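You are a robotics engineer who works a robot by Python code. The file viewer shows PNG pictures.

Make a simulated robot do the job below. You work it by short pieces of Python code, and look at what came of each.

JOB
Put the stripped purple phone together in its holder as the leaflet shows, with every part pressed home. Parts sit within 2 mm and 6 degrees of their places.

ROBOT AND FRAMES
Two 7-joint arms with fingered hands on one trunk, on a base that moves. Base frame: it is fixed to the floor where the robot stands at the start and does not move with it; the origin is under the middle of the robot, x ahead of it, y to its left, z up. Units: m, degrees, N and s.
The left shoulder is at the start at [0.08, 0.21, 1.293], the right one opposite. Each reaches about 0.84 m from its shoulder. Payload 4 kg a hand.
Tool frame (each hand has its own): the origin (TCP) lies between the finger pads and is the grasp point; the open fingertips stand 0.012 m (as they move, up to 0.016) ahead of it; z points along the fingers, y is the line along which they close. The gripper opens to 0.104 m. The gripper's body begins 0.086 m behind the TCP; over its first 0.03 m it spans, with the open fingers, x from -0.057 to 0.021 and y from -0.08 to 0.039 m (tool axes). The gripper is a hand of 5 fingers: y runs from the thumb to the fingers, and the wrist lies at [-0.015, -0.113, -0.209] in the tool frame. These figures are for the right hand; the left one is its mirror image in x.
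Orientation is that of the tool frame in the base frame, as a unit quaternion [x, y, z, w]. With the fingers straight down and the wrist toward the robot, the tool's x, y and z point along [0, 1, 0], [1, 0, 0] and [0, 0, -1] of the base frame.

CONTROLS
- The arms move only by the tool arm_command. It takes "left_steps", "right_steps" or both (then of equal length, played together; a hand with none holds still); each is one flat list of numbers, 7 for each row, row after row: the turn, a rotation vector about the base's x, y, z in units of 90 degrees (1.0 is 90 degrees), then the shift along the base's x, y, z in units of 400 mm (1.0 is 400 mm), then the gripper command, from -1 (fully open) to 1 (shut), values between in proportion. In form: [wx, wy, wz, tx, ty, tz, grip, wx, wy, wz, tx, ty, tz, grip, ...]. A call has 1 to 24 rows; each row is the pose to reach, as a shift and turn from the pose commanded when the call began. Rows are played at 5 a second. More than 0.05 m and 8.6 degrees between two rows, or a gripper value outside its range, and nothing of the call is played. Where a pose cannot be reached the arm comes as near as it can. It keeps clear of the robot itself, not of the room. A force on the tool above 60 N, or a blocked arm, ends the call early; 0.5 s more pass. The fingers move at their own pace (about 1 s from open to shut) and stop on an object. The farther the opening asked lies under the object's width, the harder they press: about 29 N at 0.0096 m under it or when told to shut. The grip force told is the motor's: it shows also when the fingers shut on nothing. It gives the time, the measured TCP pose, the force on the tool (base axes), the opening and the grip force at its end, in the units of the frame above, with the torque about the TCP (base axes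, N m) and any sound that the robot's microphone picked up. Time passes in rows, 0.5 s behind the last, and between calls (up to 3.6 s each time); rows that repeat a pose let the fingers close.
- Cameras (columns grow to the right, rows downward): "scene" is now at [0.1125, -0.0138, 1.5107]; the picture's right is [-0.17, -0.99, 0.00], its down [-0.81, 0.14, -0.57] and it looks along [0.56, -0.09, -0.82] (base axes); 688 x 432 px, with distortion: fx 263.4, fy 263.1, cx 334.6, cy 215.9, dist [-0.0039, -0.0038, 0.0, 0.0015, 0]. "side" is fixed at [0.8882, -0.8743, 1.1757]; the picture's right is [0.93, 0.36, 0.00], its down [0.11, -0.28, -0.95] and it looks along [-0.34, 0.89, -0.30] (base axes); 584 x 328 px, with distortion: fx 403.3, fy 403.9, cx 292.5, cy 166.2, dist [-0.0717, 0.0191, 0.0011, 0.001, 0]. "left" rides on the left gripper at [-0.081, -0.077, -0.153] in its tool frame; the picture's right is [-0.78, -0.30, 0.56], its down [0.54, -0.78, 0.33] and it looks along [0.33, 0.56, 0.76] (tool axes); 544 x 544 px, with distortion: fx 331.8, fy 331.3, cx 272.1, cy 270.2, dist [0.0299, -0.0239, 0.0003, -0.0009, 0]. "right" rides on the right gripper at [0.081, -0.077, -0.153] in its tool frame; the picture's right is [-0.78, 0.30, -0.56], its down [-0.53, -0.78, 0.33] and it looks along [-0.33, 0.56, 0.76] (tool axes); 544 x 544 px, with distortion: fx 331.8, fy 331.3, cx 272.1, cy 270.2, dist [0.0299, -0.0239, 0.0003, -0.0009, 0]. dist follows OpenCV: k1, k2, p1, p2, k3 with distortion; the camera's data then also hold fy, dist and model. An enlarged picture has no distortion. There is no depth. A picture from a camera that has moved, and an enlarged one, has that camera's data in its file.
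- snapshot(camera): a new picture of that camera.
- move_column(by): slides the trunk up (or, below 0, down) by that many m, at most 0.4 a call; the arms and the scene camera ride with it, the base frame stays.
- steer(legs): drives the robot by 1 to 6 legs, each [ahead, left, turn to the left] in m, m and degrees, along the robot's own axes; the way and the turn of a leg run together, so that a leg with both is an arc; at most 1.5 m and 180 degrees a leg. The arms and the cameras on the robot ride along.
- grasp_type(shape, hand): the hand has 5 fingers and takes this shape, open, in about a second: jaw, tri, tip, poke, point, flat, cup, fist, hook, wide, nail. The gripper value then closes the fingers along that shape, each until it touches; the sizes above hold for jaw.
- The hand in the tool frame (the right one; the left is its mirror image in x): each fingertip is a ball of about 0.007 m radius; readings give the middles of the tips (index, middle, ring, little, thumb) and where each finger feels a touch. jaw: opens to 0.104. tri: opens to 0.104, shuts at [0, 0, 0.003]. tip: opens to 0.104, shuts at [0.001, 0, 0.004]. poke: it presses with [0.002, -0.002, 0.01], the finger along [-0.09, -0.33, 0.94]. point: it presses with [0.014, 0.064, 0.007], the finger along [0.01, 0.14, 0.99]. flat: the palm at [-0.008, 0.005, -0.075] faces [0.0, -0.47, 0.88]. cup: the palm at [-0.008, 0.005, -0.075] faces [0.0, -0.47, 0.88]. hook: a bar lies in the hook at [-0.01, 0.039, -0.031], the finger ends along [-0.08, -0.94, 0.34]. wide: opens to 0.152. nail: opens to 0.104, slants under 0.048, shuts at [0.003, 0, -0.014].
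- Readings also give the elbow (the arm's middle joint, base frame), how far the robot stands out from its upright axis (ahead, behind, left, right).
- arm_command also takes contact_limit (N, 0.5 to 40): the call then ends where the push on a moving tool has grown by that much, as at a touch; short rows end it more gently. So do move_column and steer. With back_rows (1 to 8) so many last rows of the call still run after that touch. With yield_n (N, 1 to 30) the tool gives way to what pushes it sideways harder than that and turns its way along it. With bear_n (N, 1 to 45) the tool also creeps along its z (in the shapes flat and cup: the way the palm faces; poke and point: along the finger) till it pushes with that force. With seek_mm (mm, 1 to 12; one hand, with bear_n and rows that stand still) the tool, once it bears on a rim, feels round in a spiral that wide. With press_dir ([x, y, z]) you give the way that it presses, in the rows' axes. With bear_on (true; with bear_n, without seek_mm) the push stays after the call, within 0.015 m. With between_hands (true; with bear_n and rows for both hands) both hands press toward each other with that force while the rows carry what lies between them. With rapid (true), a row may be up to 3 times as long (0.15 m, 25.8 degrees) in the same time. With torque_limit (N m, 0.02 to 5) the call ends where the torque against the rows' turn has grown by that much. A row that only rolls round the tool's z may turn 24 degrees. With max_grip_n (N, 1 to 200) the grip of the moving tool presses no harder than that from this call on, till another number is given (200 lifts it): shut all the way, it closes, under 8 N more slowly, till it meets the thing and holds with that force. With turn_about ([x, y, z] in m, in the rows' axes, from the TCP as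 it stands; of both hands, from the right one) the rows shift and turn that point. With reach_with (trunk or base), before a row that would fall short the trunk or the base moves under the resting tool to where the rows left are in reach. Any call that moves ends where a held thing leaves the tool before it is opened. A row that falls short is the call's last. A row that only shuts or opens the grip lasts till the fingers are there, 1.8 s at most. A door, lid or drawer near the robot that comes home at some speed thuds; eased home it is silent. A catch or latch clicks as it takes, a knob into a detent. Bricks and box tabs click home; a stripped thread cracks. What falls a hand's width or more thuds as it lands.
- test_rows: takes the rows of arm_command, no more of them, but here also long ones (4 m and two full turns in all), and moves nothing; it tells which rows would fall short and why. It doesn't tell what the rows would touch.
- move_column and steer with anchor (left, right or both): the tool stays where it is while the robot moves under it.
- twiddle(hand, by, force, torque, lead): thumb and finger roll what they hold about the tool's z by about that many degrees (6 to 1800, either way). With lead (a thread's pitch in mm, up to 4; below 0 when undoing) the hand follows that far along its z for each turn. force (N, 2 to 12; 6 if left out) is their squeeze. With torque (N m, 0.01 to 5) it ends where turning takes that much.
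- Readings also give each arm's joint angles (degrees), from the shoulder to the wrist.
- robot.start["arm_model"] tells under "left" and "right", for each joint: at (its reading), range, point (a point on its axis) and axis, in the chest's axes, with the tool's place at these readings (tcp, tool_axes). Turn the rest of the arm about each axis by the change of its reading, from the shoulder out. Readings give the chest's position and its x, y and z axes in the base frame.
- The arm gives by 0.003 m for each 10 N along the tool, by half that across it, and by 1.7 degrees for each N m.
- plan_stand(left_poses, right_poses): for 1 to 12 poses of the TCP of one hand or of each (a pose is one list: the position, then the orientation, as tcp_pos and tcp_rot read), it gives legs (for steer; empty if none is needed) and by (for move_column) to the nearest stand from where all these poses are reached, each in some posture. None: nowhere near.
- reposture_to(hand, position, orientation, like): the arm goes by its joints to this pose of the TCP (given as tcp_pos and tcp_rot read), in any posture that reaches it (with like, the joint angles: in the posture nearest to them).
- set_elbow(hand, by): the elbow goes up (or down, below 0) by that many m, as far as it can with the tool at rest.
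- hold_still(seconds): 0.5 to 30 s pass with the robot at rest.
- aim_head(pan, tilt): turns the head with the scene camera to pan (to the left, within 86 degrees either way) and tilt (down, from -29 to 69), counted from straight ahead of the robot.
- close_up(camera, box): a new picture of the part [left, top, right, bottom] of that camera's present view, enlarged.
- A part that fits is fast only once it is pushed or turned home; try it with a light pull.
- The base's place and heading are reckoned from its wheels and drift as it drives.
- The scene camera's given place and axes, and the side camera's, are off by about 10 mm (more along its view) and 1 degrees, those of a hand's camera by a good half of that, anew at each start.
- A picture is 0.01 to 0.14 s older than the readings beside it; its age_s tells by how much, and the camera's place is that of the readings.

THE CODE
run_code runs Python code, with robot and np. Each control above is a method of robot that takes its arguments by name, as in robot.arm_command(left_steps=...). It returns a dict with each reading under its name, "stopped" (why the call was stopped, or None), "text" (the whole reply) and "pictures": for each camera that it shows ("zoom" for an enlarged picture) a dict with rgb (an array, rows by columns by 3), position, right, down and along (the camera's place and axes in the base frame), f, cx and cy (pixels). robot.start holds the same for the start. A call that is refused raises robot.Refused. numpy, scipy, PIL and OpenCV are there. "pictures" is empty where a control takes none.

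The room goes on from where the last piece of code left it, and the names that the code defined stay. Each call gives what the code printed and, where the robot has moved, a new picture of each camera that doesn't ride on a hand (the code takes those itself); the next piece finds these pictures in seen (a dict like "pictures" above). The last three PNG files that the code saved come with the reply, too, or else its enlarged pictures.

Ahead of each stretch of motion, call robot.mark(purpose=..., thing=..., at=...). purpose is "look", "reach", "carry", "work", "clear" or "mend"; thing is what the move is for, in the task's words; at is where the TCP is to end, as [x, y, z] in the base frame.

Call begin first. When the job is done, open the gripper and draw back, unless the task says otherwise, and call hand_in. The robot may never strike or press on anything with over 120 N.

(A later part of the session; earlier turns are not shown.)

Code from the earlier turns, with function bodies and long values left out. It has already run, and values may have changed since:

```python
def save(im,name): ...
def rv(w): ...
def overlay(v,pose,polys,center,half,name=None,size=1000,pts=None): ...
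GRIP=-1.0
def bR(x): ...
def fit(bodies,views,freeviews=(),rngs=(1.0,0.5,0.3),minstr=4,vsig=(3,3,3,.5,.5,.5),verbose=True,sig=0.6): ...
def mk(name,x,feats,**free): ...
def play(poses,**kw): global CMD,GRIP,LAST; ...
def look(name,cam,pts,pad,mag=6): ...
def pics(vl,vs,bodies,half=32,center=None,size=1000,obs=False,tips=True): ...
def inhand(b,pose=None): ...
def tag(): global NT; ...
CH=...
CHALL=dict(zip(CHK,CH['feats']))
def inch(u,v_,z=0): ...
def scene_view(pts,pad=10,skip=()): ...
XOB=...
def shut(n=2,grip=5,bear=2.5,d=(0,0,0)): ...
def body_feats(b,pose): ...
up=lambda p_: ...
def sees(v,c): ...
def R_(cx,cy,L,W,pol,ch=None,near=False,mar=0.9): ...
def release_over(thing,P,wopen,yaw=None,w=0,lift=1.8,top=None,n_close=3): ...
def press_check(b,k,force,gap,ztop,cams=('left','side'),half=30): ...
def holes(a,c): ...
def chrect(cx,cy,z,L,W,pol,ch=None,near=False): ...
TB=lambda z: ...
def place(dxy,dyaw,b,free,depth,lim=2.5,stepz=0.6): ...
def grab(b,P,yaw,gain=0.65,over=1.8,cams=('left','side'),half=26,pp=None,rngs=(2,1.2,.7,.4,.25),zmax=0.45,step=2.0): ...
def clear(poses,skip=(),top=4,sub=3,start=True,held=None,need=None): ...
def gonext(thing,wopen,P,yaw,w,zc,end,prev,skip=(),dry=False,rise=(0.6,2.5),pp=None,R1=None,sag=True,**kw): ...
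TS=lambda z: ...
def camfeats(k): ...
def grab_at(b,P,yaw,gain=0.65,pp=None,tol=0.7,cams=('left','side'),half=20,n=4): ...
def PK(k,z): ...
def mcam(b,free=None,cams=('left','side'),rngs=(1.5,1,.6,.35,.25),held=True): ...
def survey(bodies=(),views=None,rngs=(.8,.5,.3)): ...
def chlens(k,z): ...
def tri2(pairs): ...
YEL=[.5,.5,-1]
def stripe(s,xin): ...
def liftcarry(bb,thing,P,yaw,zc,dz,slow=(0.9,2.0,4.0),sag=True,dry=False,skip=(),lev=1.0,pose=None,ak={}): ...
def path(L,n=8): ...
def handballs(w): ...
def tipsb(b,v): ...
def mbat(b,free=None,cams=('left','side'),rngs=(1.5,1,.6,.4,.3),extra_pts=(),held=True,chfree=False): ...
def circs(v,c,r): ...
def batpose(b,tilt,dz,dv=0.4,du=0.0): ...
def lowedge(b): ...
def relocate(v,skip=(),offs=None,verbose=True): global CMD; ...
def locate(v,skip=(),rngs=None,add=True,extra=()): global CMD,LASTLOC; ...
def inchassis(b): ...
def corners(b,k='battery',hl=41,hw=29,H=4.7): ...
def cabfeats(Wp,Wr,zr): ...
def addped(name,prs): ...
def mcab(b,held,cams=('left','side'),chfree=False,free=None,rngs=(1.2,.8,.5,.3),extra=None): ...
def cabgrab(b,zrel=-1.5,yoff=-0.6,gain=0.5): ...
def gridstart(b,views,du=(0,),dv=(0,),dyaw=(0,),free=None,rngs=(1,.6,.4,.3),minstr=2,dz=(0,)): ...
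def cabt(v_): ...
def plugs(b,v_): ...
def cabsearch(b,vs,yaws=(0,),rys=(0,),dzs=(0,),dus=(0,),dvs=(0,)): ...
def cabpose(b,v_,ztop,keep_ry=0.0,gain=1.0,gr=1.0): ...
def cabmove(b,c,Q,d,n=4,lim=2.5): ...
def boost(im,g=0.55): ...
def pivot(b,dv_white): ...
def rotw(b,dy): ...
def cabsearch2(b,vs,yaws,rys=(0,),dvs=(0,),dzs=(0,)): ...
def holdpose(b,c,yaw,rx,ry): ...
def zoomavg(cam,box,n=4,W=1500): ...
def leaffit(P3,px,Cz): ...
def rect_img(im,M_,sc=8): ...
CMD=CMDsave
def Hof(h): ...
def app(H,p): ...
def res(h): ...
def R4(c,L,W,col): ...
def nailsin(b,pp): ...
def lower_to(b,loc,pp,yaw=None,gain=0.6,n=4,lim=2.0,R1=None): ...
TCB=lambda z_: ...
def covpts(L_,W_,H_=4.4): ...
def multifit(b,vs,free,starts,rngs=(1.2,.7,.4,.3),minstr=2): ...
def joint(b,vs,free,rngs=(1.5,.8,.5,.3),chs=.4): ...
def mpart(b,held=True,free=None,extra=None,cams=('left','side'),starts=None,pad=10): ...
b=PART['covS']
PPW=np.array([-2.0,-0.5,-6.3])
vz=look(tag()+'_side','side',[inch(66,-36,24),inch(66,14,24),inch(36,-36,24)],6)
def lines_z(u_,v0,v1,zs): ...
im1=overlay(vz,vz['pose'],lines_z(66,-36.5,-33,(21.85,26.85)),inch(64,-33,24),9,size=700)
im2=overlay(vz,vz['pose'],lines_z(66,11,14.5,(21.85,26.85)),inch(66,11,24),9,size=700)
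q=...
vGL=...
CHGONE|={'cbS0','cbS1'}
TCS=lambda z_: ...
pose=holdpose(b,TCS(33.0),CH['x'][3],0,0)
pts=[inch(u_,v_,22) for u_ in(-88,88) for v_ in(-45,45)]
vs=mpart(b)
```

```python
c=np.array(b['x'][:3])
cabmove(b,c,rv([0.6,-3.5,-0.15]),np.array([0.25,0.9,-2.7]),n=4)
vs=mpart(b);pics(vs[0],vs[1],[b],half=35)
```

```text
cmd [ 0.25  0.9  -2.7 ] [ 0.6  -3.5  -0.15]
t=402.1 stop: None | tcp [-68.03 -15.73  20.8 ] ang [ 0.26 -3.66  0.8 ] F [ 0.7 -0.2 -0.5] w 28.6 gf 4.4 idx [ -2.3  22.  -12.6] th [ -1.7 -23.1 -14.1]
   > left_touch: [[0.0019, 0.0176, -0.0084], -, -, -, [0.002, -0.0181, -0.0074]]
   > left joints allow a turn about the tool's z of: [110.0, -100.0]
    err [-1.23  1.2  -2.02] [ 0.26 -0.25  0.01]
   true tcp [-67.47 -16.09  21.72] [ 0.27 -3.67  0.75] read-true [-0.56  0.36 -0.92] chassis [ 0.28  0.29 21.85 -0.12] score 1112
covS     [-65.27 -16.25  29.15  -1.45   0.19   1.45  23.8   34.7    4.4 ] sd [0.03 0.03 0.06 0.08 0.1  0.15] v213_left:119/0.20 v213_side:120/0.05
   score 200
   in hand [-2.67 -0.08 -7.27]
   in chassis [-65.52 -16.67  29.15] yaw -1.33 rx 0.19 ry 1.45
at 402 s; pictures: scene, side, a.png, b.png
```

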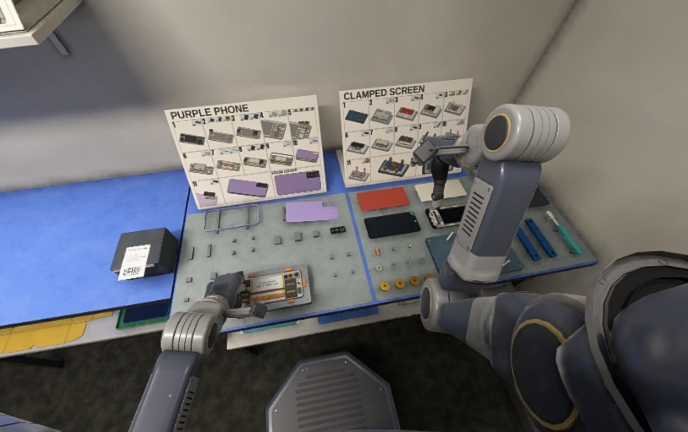

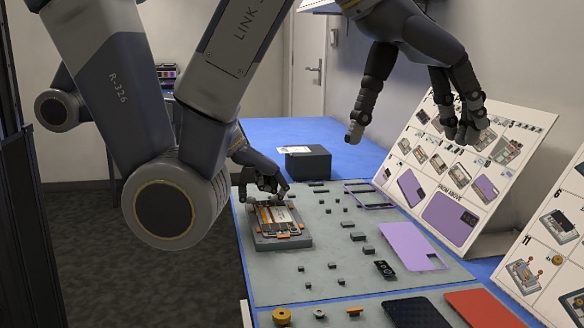

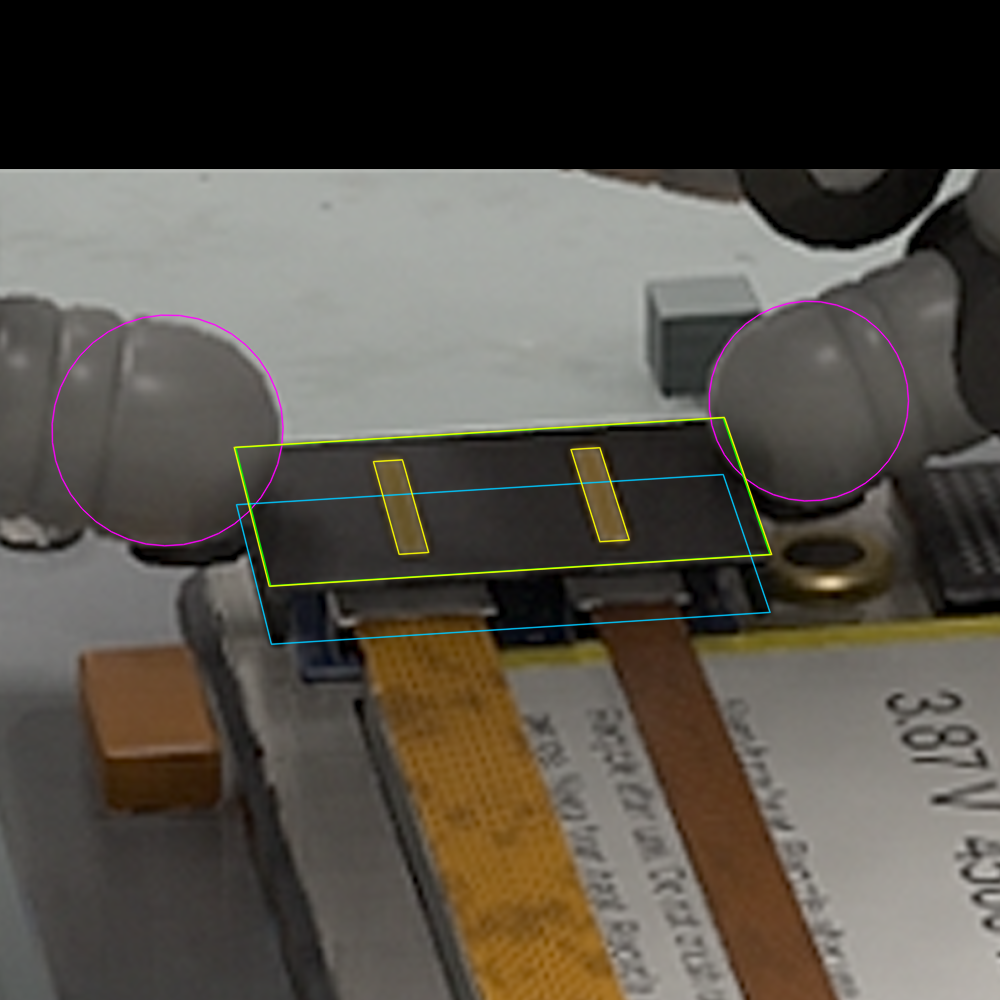

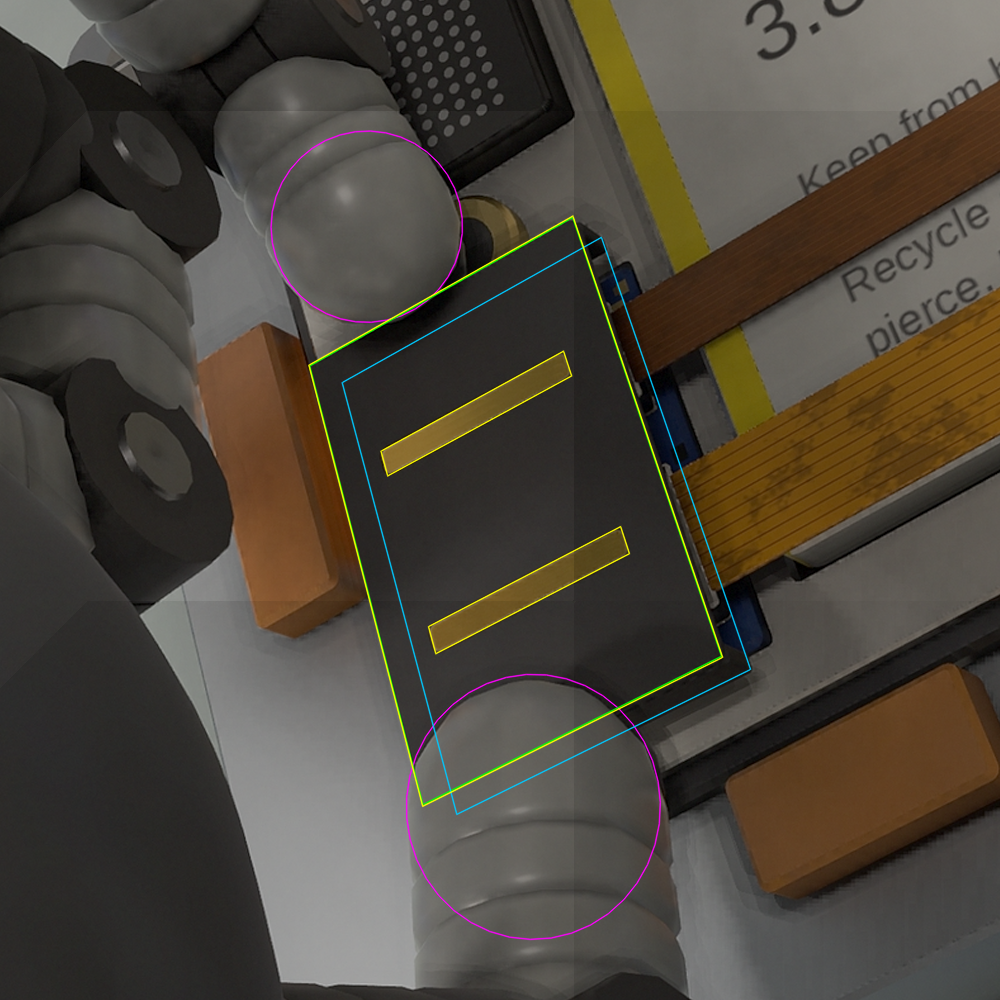

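```python
place(np.array([0.4,0.1]),1.0,b,0.5,2.2,lim=2.0,stepz=0.5)
vs=mpart(b);pics(vs[0],vs[1],[b],half=35)
```

```text
cmd [0.4 0.1] 1.0
t=403.7 stop: None | tcp [-66.86 -15.43  20.3 ] ang [ 1.03 -3.66  0.77] F [-0.4 -0.4  0.2] w 28.7 gf 4.8 idx [ -2.3  22.  -12.6] th [ -1.7 -23.1 -14.1]
   > left_touch: [[0.0022, 0.0169, -0.0079], -, -, -, [0.0018, -0.0181, -0.0074]]
   > left joints allow a turn about the tool's z of: [110.0, -100.0]
    err [0.21 0.6  1.08] [ 0.02  0.01 -0.24]
   true tcp [-66.36 -15.74  20.56] [ 1.21 -3.46  0.65] read-true [-0.5   0.32 -0.27] chassis [ 0.7   0.28 21.85 -0.09] score 1139
covS     [-64.56 -15.62  27.5   -0.88   0.37   0.04  23.8   34.7    4.4 ] sd [0.04 0.03 0.06 0.08 0.1  0.15] v214_left:121/0.19 v214_side:119/0.17
   score 184
   in hand [-2.22  0.16 -6.81]
   in chassis [-65.24 -16.    27.5 ] yaw -0.79 rx 0.37 ry 0.04
at 404 s; pictures: scene, side, a.png, b.png
```

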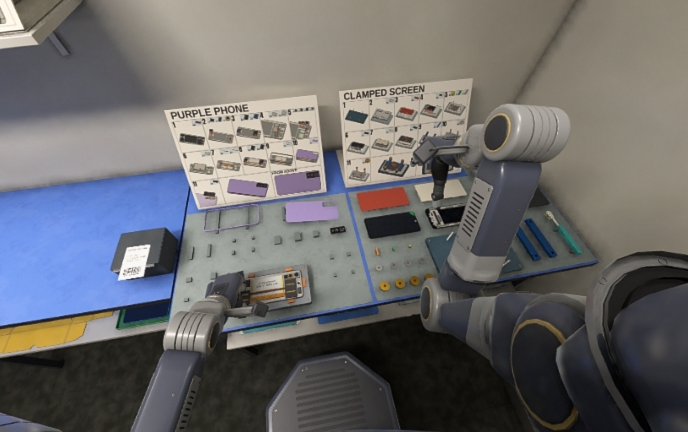

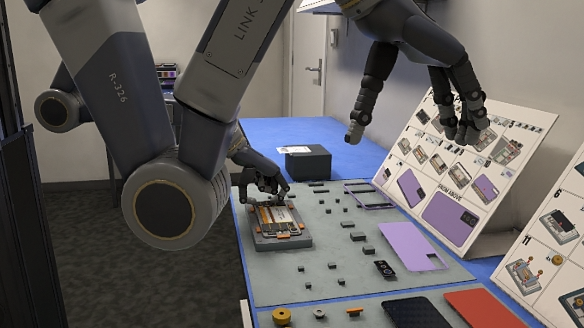

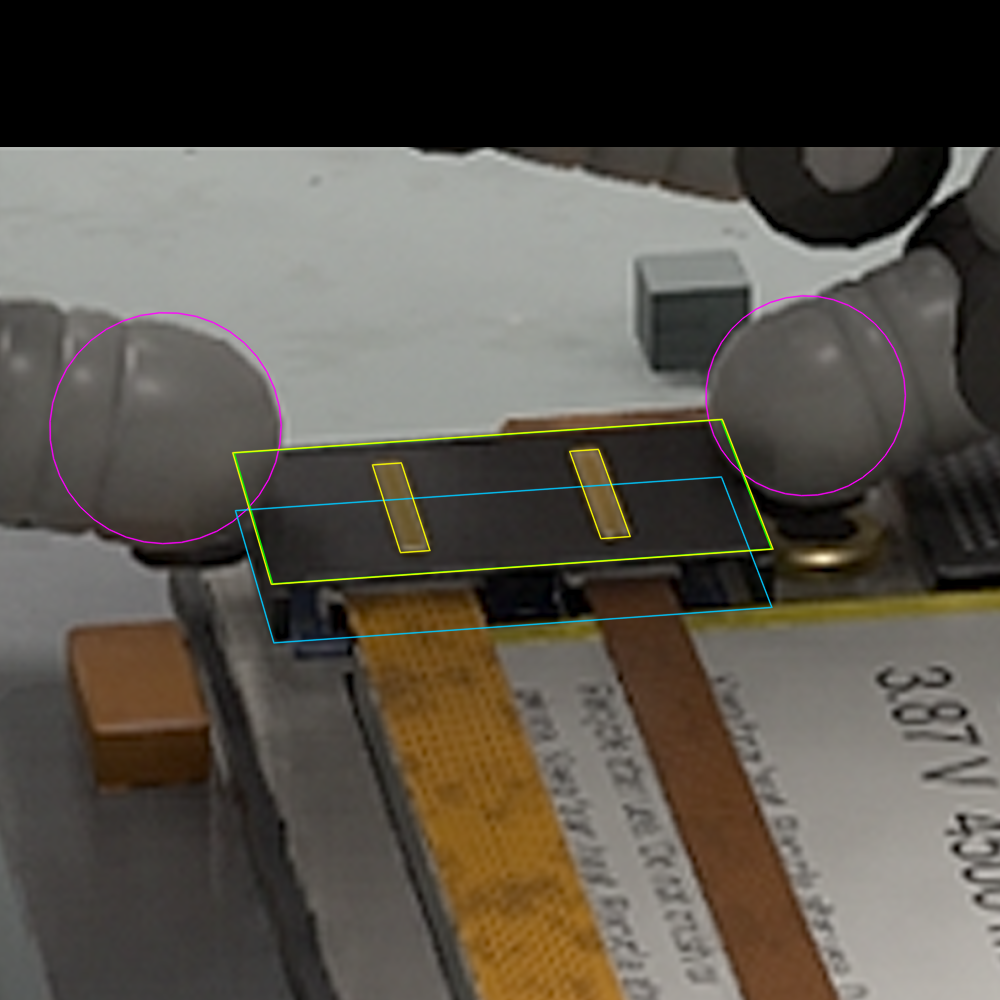

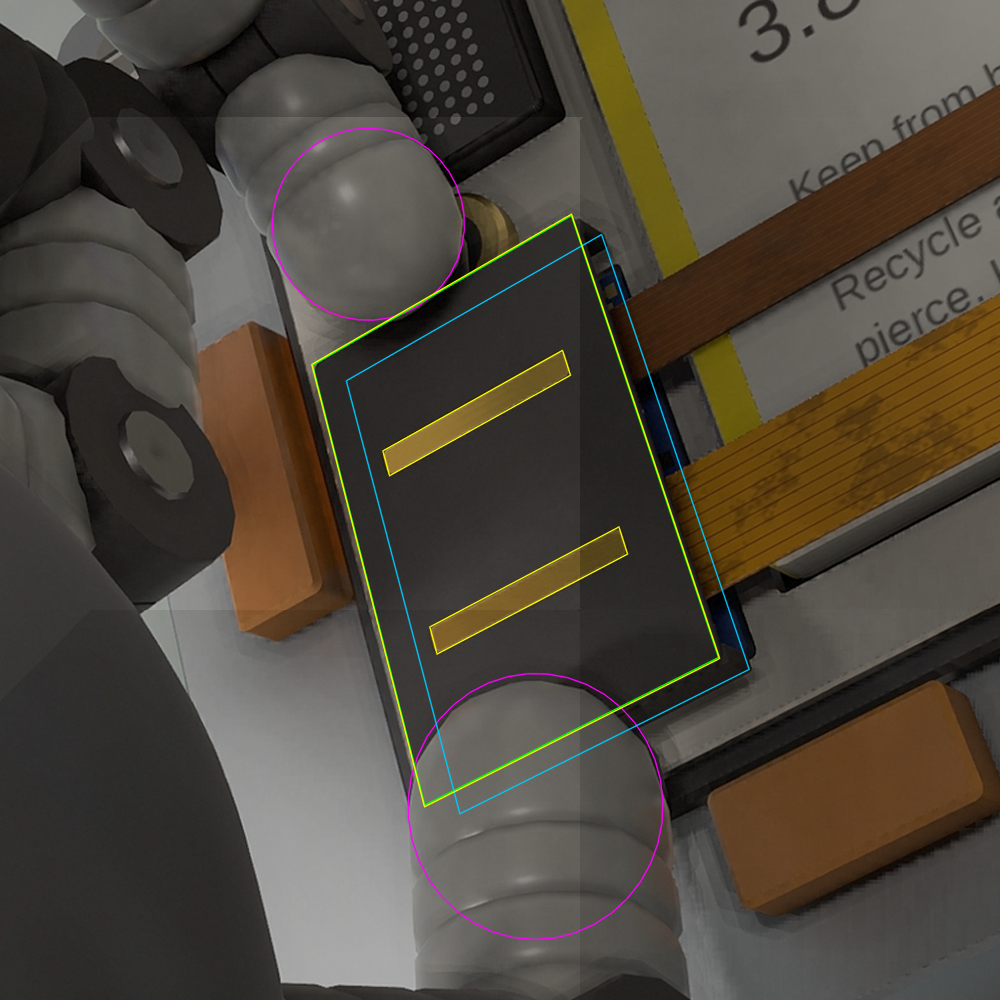

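```python
Ptop=inch(-65,-16.5,27.9)
release_over('small black cover',Ptop,33,yaw=0,w=12,lift=2.0,top=CMD[0][2]+4.0,n_close=4)
b['x'][2]+=0.2;vs=mpart(b,held=False);pics(vs[0],vs[1],[b],half=35);nailsin(b,PPW)
```

```text
t=406.2 stop: None | tcp [-67.75 -16.4   21.8 ] ang [-0.13 -0.34  0.2 ] F [-0.4  0.3  0.2] w 14.2 gf 2.6 idx [ -3.2  12.8 -14.2] th [ -2.2 -14.6 -14.9]
   > left joints allow a turn about the tool's z of: [80.0, -90.0]
    err [-0.43 -1.27 -1.8 ] [ 0.2  -0.34 -0.13]
   true tcp [-67.2  -15.84  23.03] [ 0.27 -0.08  0.03] read-true [-0.55 -0.55 -1.23] chassis [ 0.72  0.29 21.85 -0.06] score 1134
covS     [-65.48 -15.79  27.34  -0.75   0.38   0.26  23.8   34.7    4.4 ] sd [0.09 0.04 0.08 0.21 0.17 0.38] v215_left:60/0.16 v215_side:97/0.11
   score 134
   in chassis [-66.18 -16.16  27.34] yaw -0.68 rx 0.38 ry 0.26
   nails in part [ 0.27 -0.53  2.  ]
at 406 s; pictures: scene, side, a.png, b.png
```

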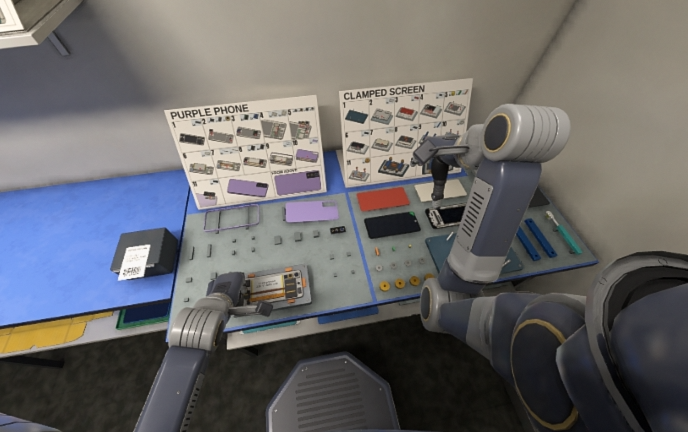

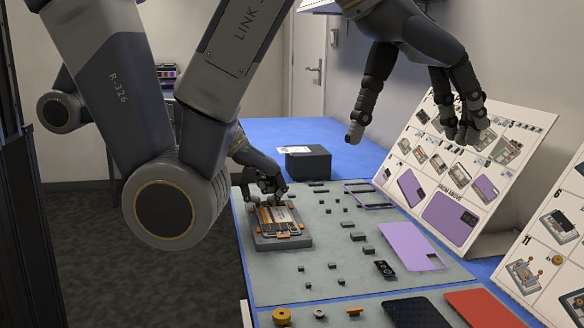

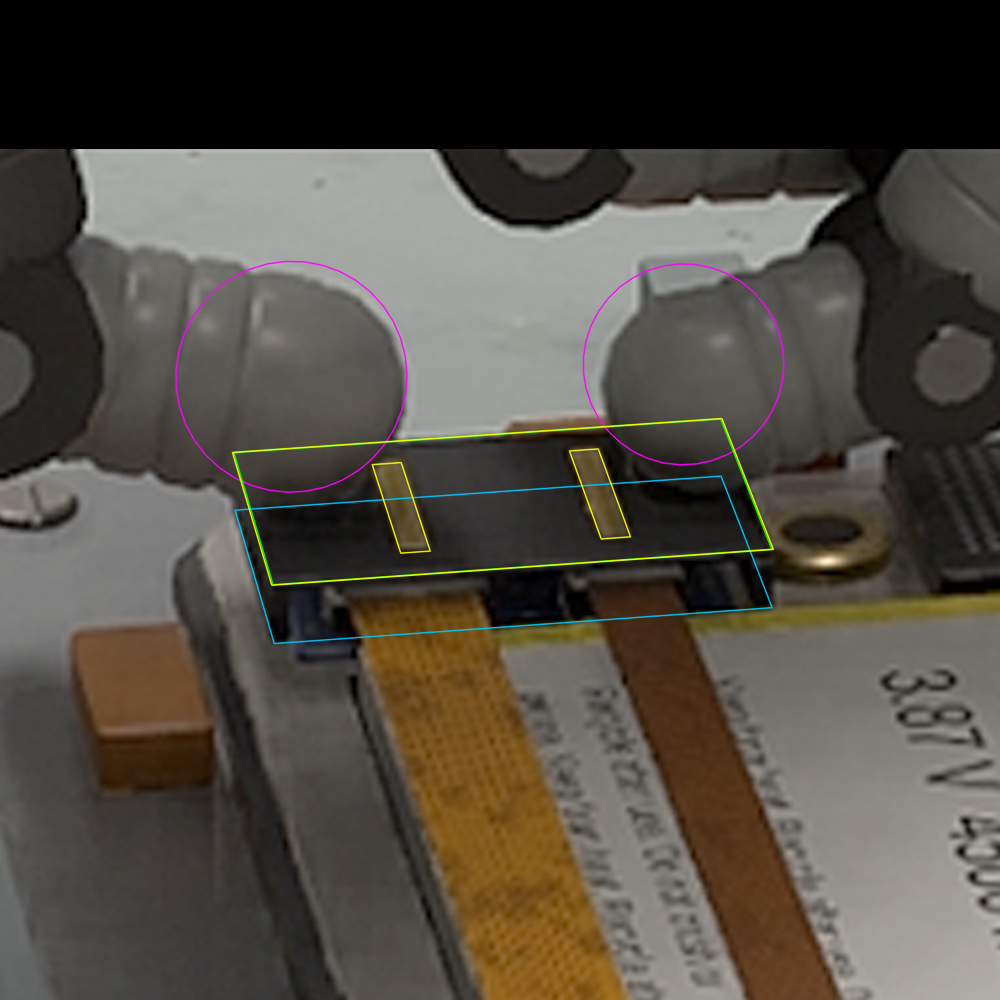

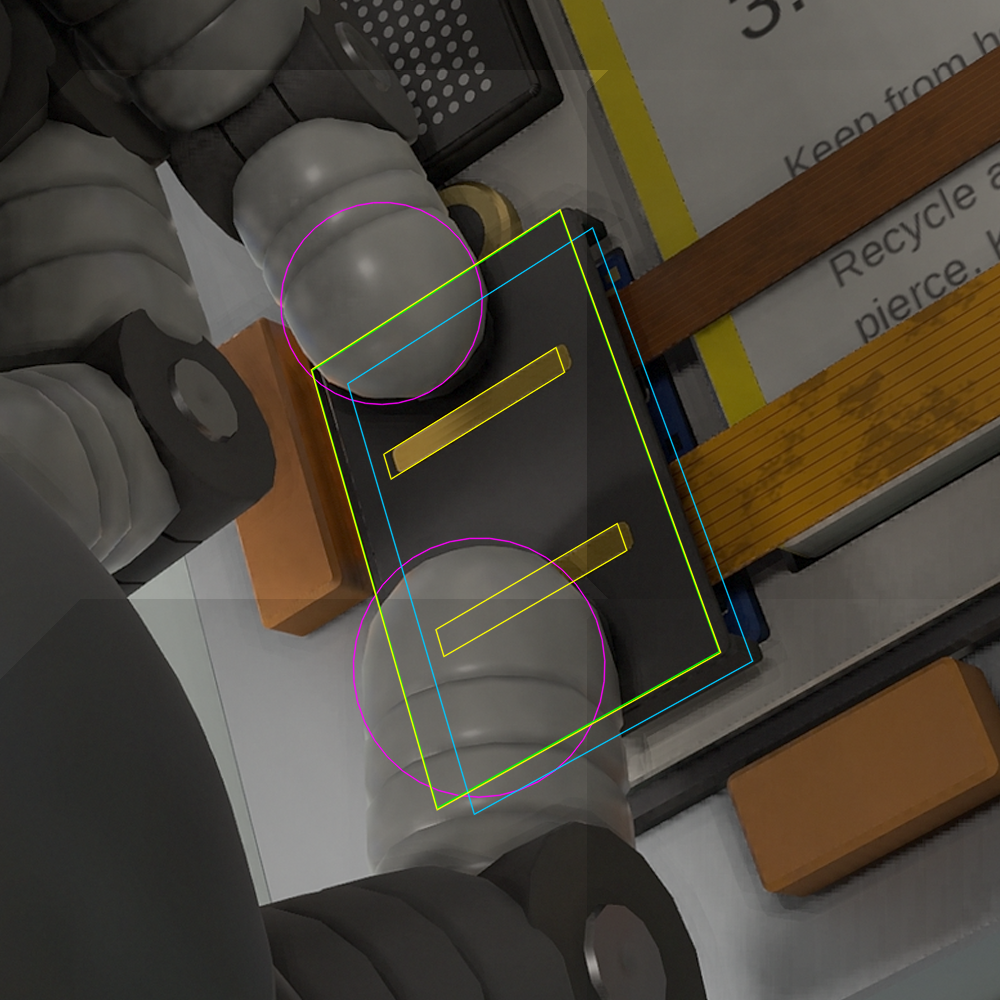

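```python
b['x'][0]+=0.7
p1,R1=CMD
r=play([(p1+[0.2,0,-1.4*i],R1,GRIP) for i in range(1,10)],contact_limit=13)
b['x'][2]=26.8;vs=mpart(b,held=False);pics(vs[0],vs[1],[b],half=35);nailsin(b,PPW)
```

```text
t=408.3 stop: stopped in row 8 (left hand): the force on the tool changed by as much as was asked; the commanded pose now lies on the row's line, as far along as the tool got | tcp [-66.31 -13.51  20.1 ] ang [-0.08 -0.43  0.77] F [ 0.9 -0.3  3.7] w 11.9 gf 0.0 idx [ -3.4  12.6 -13.2] th [ -2.  -13.6 -14.6]
   > left_touch: [[-0.0078, 0.0101, -0.0065], -, -, -, -]
   > left joints allow a turn about the tool's z of: [80.0, -90.0]
   > heard: snap
   > stopped in row 8 (left hand): the force on the tool changed by as much as was asked; the commanded pose now lies on the row's line, as far along as the tool got
    err [0.69 2.33 9.67] [ 0.74 -0.34 -0.34]
   true tcp [-66.39 -14.48  21.21] [-0.   -0.29  0.65] read-true [ 0.08  0.97 -1.11] chassis [ 0.72  0.29 21.85 -0.06] score 1113
covS     [-65.17 -16.08  26.02   0.02  -0.27   1.87  23.8   34.7    4.4 ] sd [0.06 0.05 0.11 0.13 0.28 0.19] v216_left:57/0.12 v216_side:71/0.11
   score 109
   in chassis [-65.86 -16.44  26.02] yaw 0.08 rx -0.27 ry 1.87
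   nails in part [0.69 1.02 1.52]
at 408 s; pictures: scene, side, a.png, b.png
```

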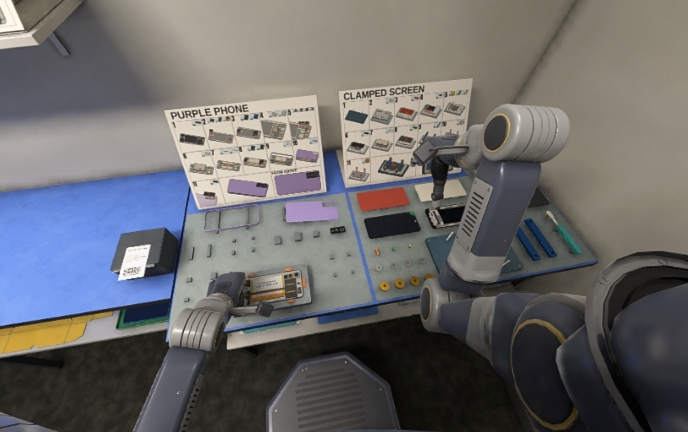

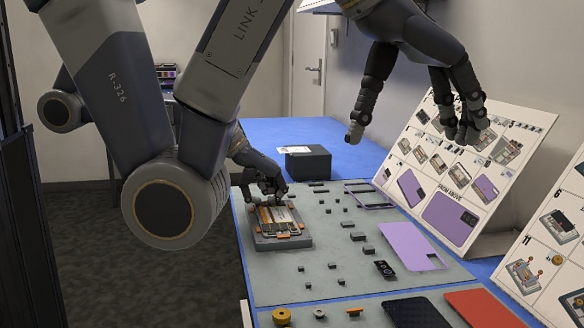

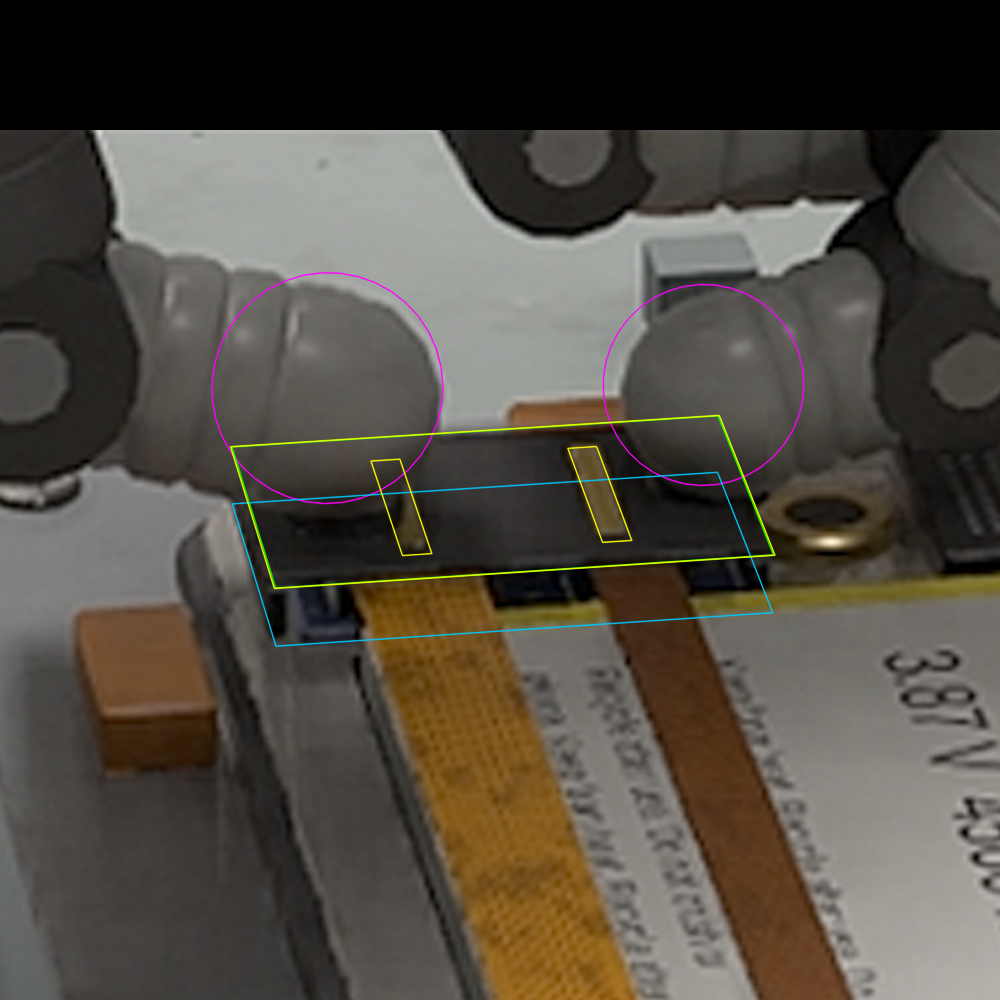

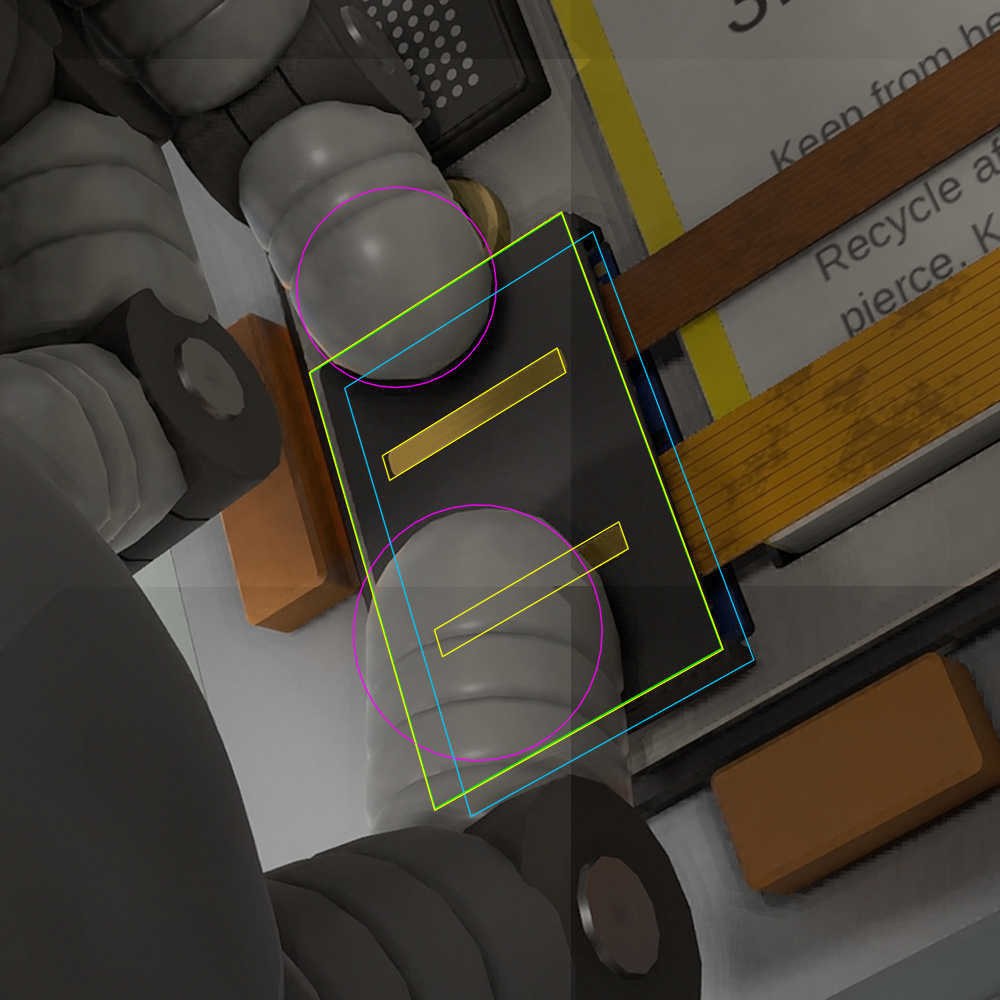

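```python
COVS=b;CMDsave=CMD;XOB['covSP']=(*inch(-65,-16.5)[:2],0,24,35,0,26.8)
box=[[-200,205,0],[-200,295,14],[-25,205,0],[-25,295,14]]
vsd=look(tag()+'_side','side',box,8);vsc=scene_view(box+[[-230,130,0],[30,140,0],[48,265,0]],8)
overlay(vsd,vsd['pose'],[],[-112,250,10],68,'a.png',size=1400);overlay(vsc,vsc['pose'],[],[-112,250,10],100,'b.png',size=1400);None
```

```text
view v218_scene [-1.44 -0.96  0.53 -0.07 -0.02 -0.11] sd [0.48 0.59 0.42 0.05 0.03 0.02] inl 489/493 med 0.10
at 408 s; pictures: a.png, b.png
```

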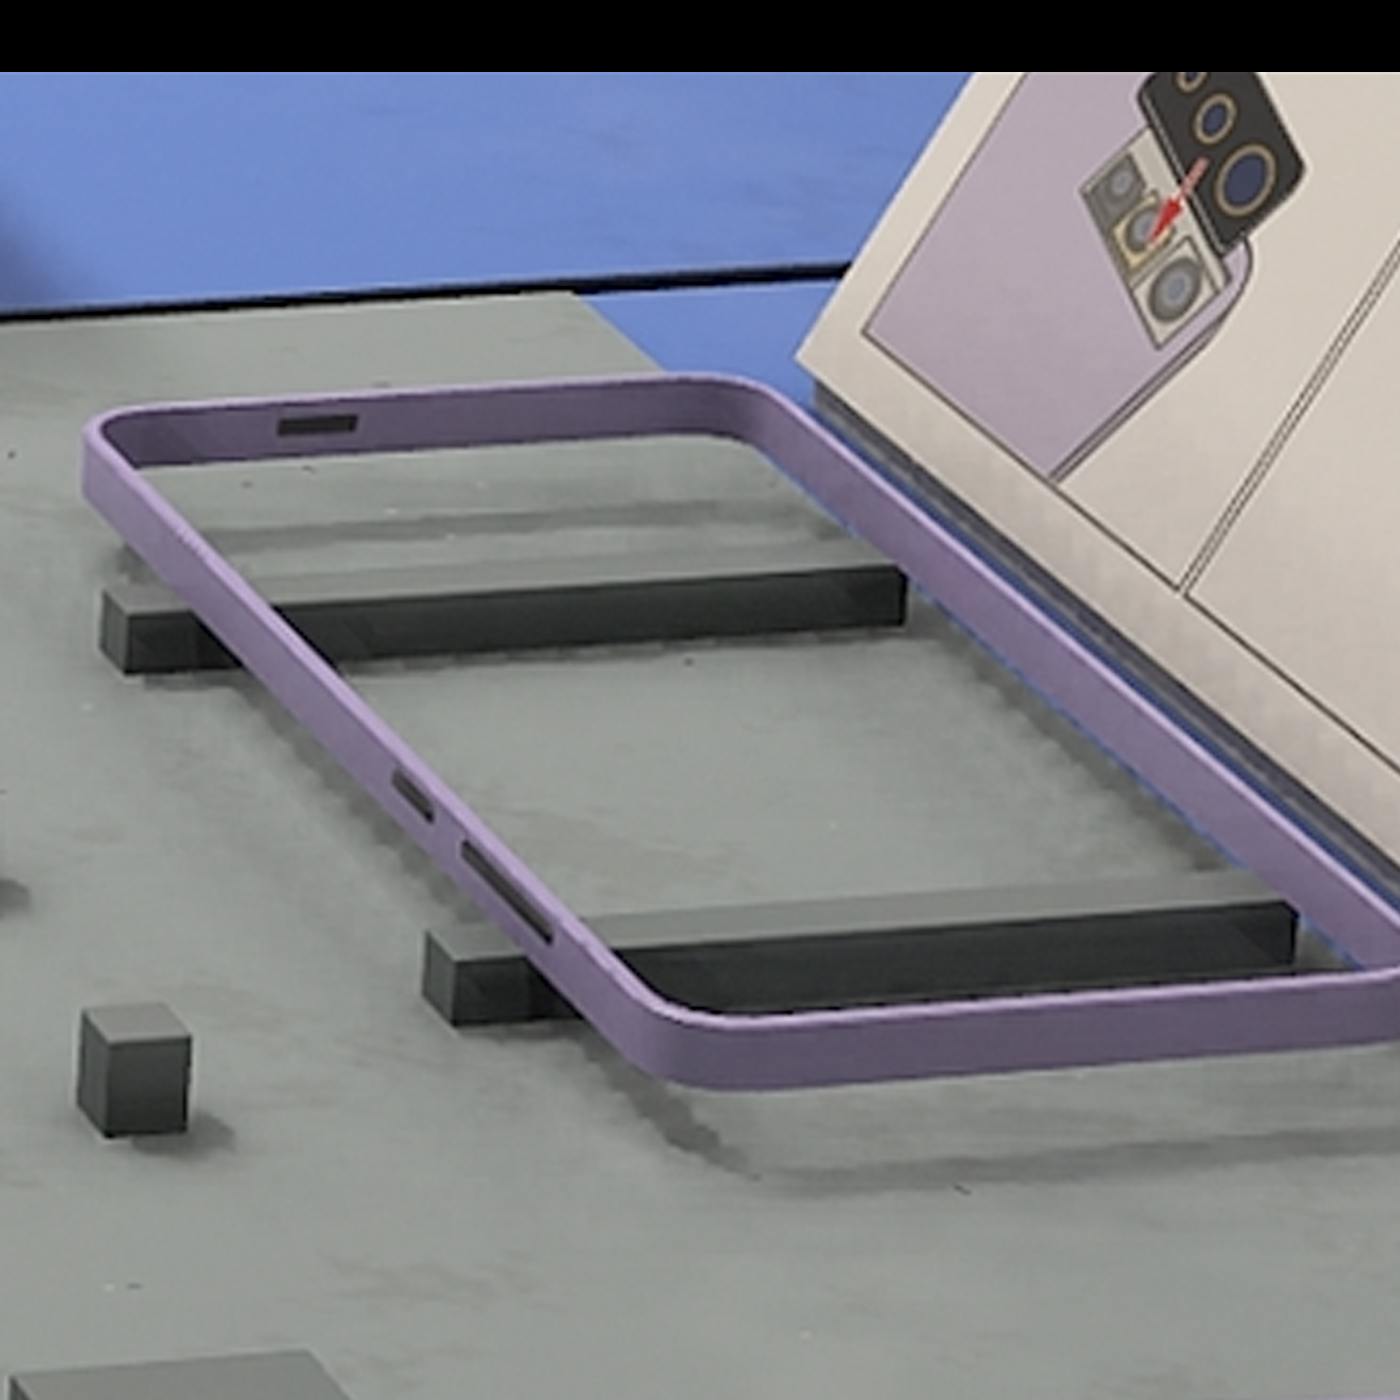

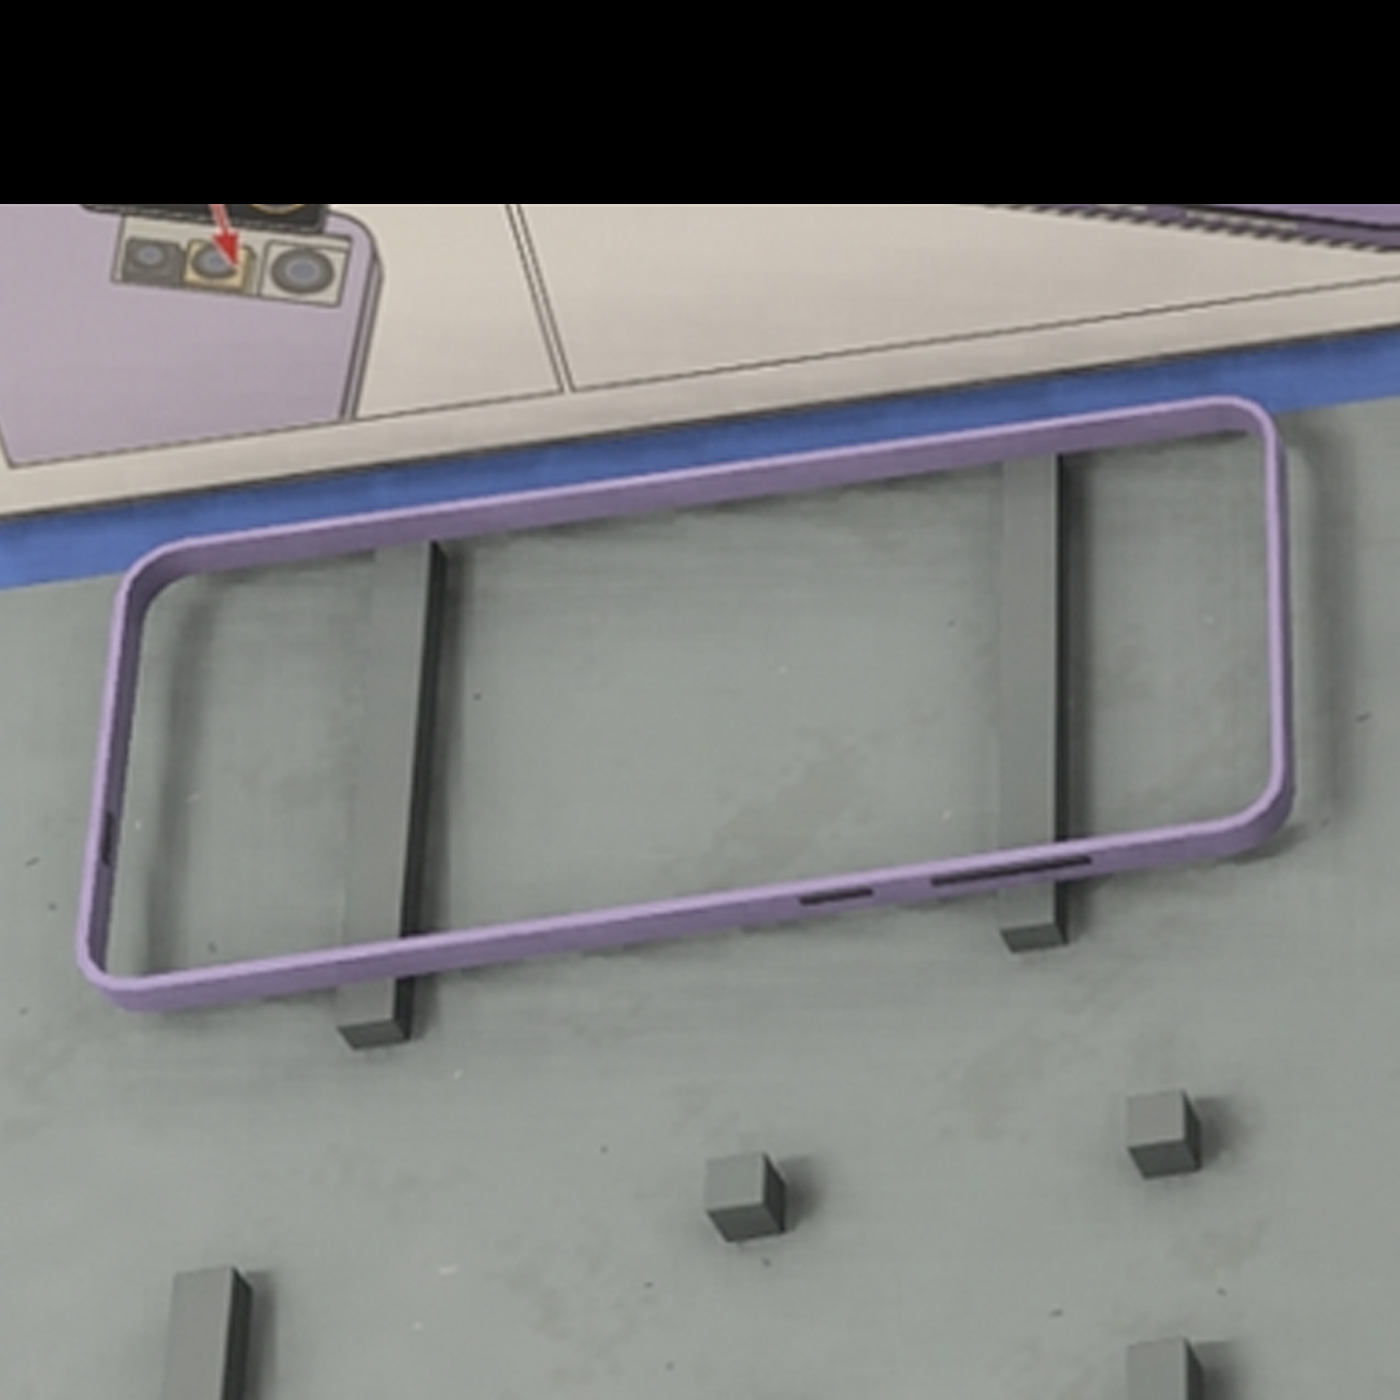

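```python
PUR=[0.7,-1.5,0.8]
if '_bf6' not in globals(): _bf6=body_feats
def body_feats(b,pose):
    out=_bf6(dict(b,feats=[f for f in b['feats'] if f[0] not in('frame','slab')]),pose);x=np.array(b['x'],float)
    for kind,o in b['feats']:
        if kind in('frame','slab'):
            cam=bR(x).T@(pose[0]-x[:3]);L_,W_,H_=x[6:9];tw=o.get('t',0);ch=o.get('ch',PUR);mar=o.get('mar',11);st_=o.get('step',3);bev=o.get('bev',0.1)
            for ax,sg in((0,-1),(0,1),(1,-1),(1,1)):
                if 'lrbt'[ax*2+(sg>0)] not in o.get('sides','lrbt'): continue
                n=np.zeros(3);n[ax]=sg;T=np.zeros(3);T[1-ax]=1;ln=(W_ if ax==0 else L_)/2-mar;s_=np.arange(-ln,ln+.01,st_);half=x[6+ax]/2
                def add(inset,bottom,N,pol,ch_,zoff=0):
                    A=np.outer(s_,T)-n*inset+[0,0,zoff];B=np.tile(n*.5+[0,0,-1. if bottom else 0],(len(s_),1));out.append((A,B,np.tile(T,(len(s_),1)),np.tile(N,(len(s_),1)),pol,ch_))
                outer=cam[ax]*sg>half;inner=cam[ax]*sg<half-tw;pol=o.get('pol',1)
                if outer: add(bev,True,n,pol,ch,bev)
                else: add(bev,False,n,pol,ch,-bev)
                if kind=='frame':
                    if inner: add(tw-bev,True,-n,pol,ch,bev)
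                    else: add(tw-bev,False,-n,pol,ch,-bev)
                    if o.get('crease',True):
                        if outer and abs(cam[ax]*sg-half)>0.25*cam[2]: add(bev,False,n,1,None,-bev)
                        if inner and abs(cam[ax]*sg-half)>0.25*cam[2]: add(tw-bev,False,-n,1,None,-bev)
    return out
prs=[((316,424),(105,840)),((412,795),(836,897)),((507,891),(1012,871))]
for a,c in prs: X,e=tri2([(vsd,a),(vsc,c)]);print(np.round(X,1),np.round(e,1))
for a,c in [((126,615),(393,1018)),((455,963),(1056,922)),((908,565),(432,540)),((1298,901),(1057,455))]: X,e=tri2([(vsd,a),(vsc,c)]);print('bar',np.round(X,1),np.round(e,1))
```

```text
[-193.3  240.7    9.9] [0.1 0.1]
[-91.8 212.5  10.7] [0.1 0.1]
[-67.7 212.6  10.8] [0.1 0.1]
bar [-153.   206.     6.3] [0.1 0.1]
bar [-62.9 206.    6.2] [0. 0.]
bar [-153.1  289.4    5.7] [0.5 0.5]
bar [-63.2 289.3   5.7] [0.7 0.7]
at 408 s; pictures: none, as the robot has not moved
```

```python
FRB=mk('frame',[-112,250,13.0,0,0,0,164,76,6.7],[('frame',dict(t=1.5))],u=2,v=2,z=1,yaw=1,L=2,W=2,H=1)
best=None
for tw in (1.2,1.5,1.8):
    FRB['x']=[-112,250,13.0,0,0,0,164,76,6.7];FRB['feats']=[('frame',dict(t=tw))]
    s=fit([FRB],[vsd,vsc],rngs=(2,1.2,.7,.4),minstr=2);print(tw,np.sum(np.exp(-(s.fun[:-7]/0.7)**2)))
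def frwire(b):
    x=np.array(b['x']);tw=b['feats'][0][1].get('t',0);out=[];r_=b.get('rad',9.5)
    def rr(L,W,r):
        P=[]
        for cx,cy,a0 in((1,1,0),(-1,1,90),(-1,-1,180),(1,-1,270)):
            for a in np.radians(np.linspace(a0,a0+90,7)): P.append([cx*(L/2-r)+r*np.cos(a),cy*(W/2-r)+r*np.sin(a),0])
        return np.array(P+P[:1])
    for ins,z_,col in((0,0,(0,255,0)),(tw,0,(255,255,0)),(0,-x[8],(0,200,255))):
        out.append(((rr(x[6]-2*ins,x[7]-2*ins,r_-ins)+[0,0,z_])@bR(x).T+x[:3],col))
    return out
overlay(vsd,vsd['pose'],frwire(FRB),[-112,250,10],72,'a.png',size=1400);overlay(vsc,vsc['pose'],frwire(FRB),[-112,250,10],100,'b.png',size=1400);None
```

```text
frame    [-110.61  250.05   12.49    0.05    0.      0.    164.61   76.77    8.04] sd [0.06 0.06 0.06 0.04 0.1  0.06 0.24] v217_side:174/0.33 v218_scene:135/0.16
1.2 216.80703436361625
frame    [-110.44  249.83   12.56    0.02    0.      0.    164.91   77.09    7.62] sd [0.06 0.06 0.05 0.04 0.09 0.06 0.27] v217_side:165/0.32 v218_scene:135/0.15
1.5 217.15115416967996
frame    [-112.94  249.81   12.38   -0.02    0.      0.    160.22   77.47    7.06] sd [0.07 0.06 0.05 0.04 0.1  0.06 0.26] v217_side:151/0.31 v218_scene:144/0.13
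1.8 216.7345135737928
at 408 s; pictures: a.png, b.png
```

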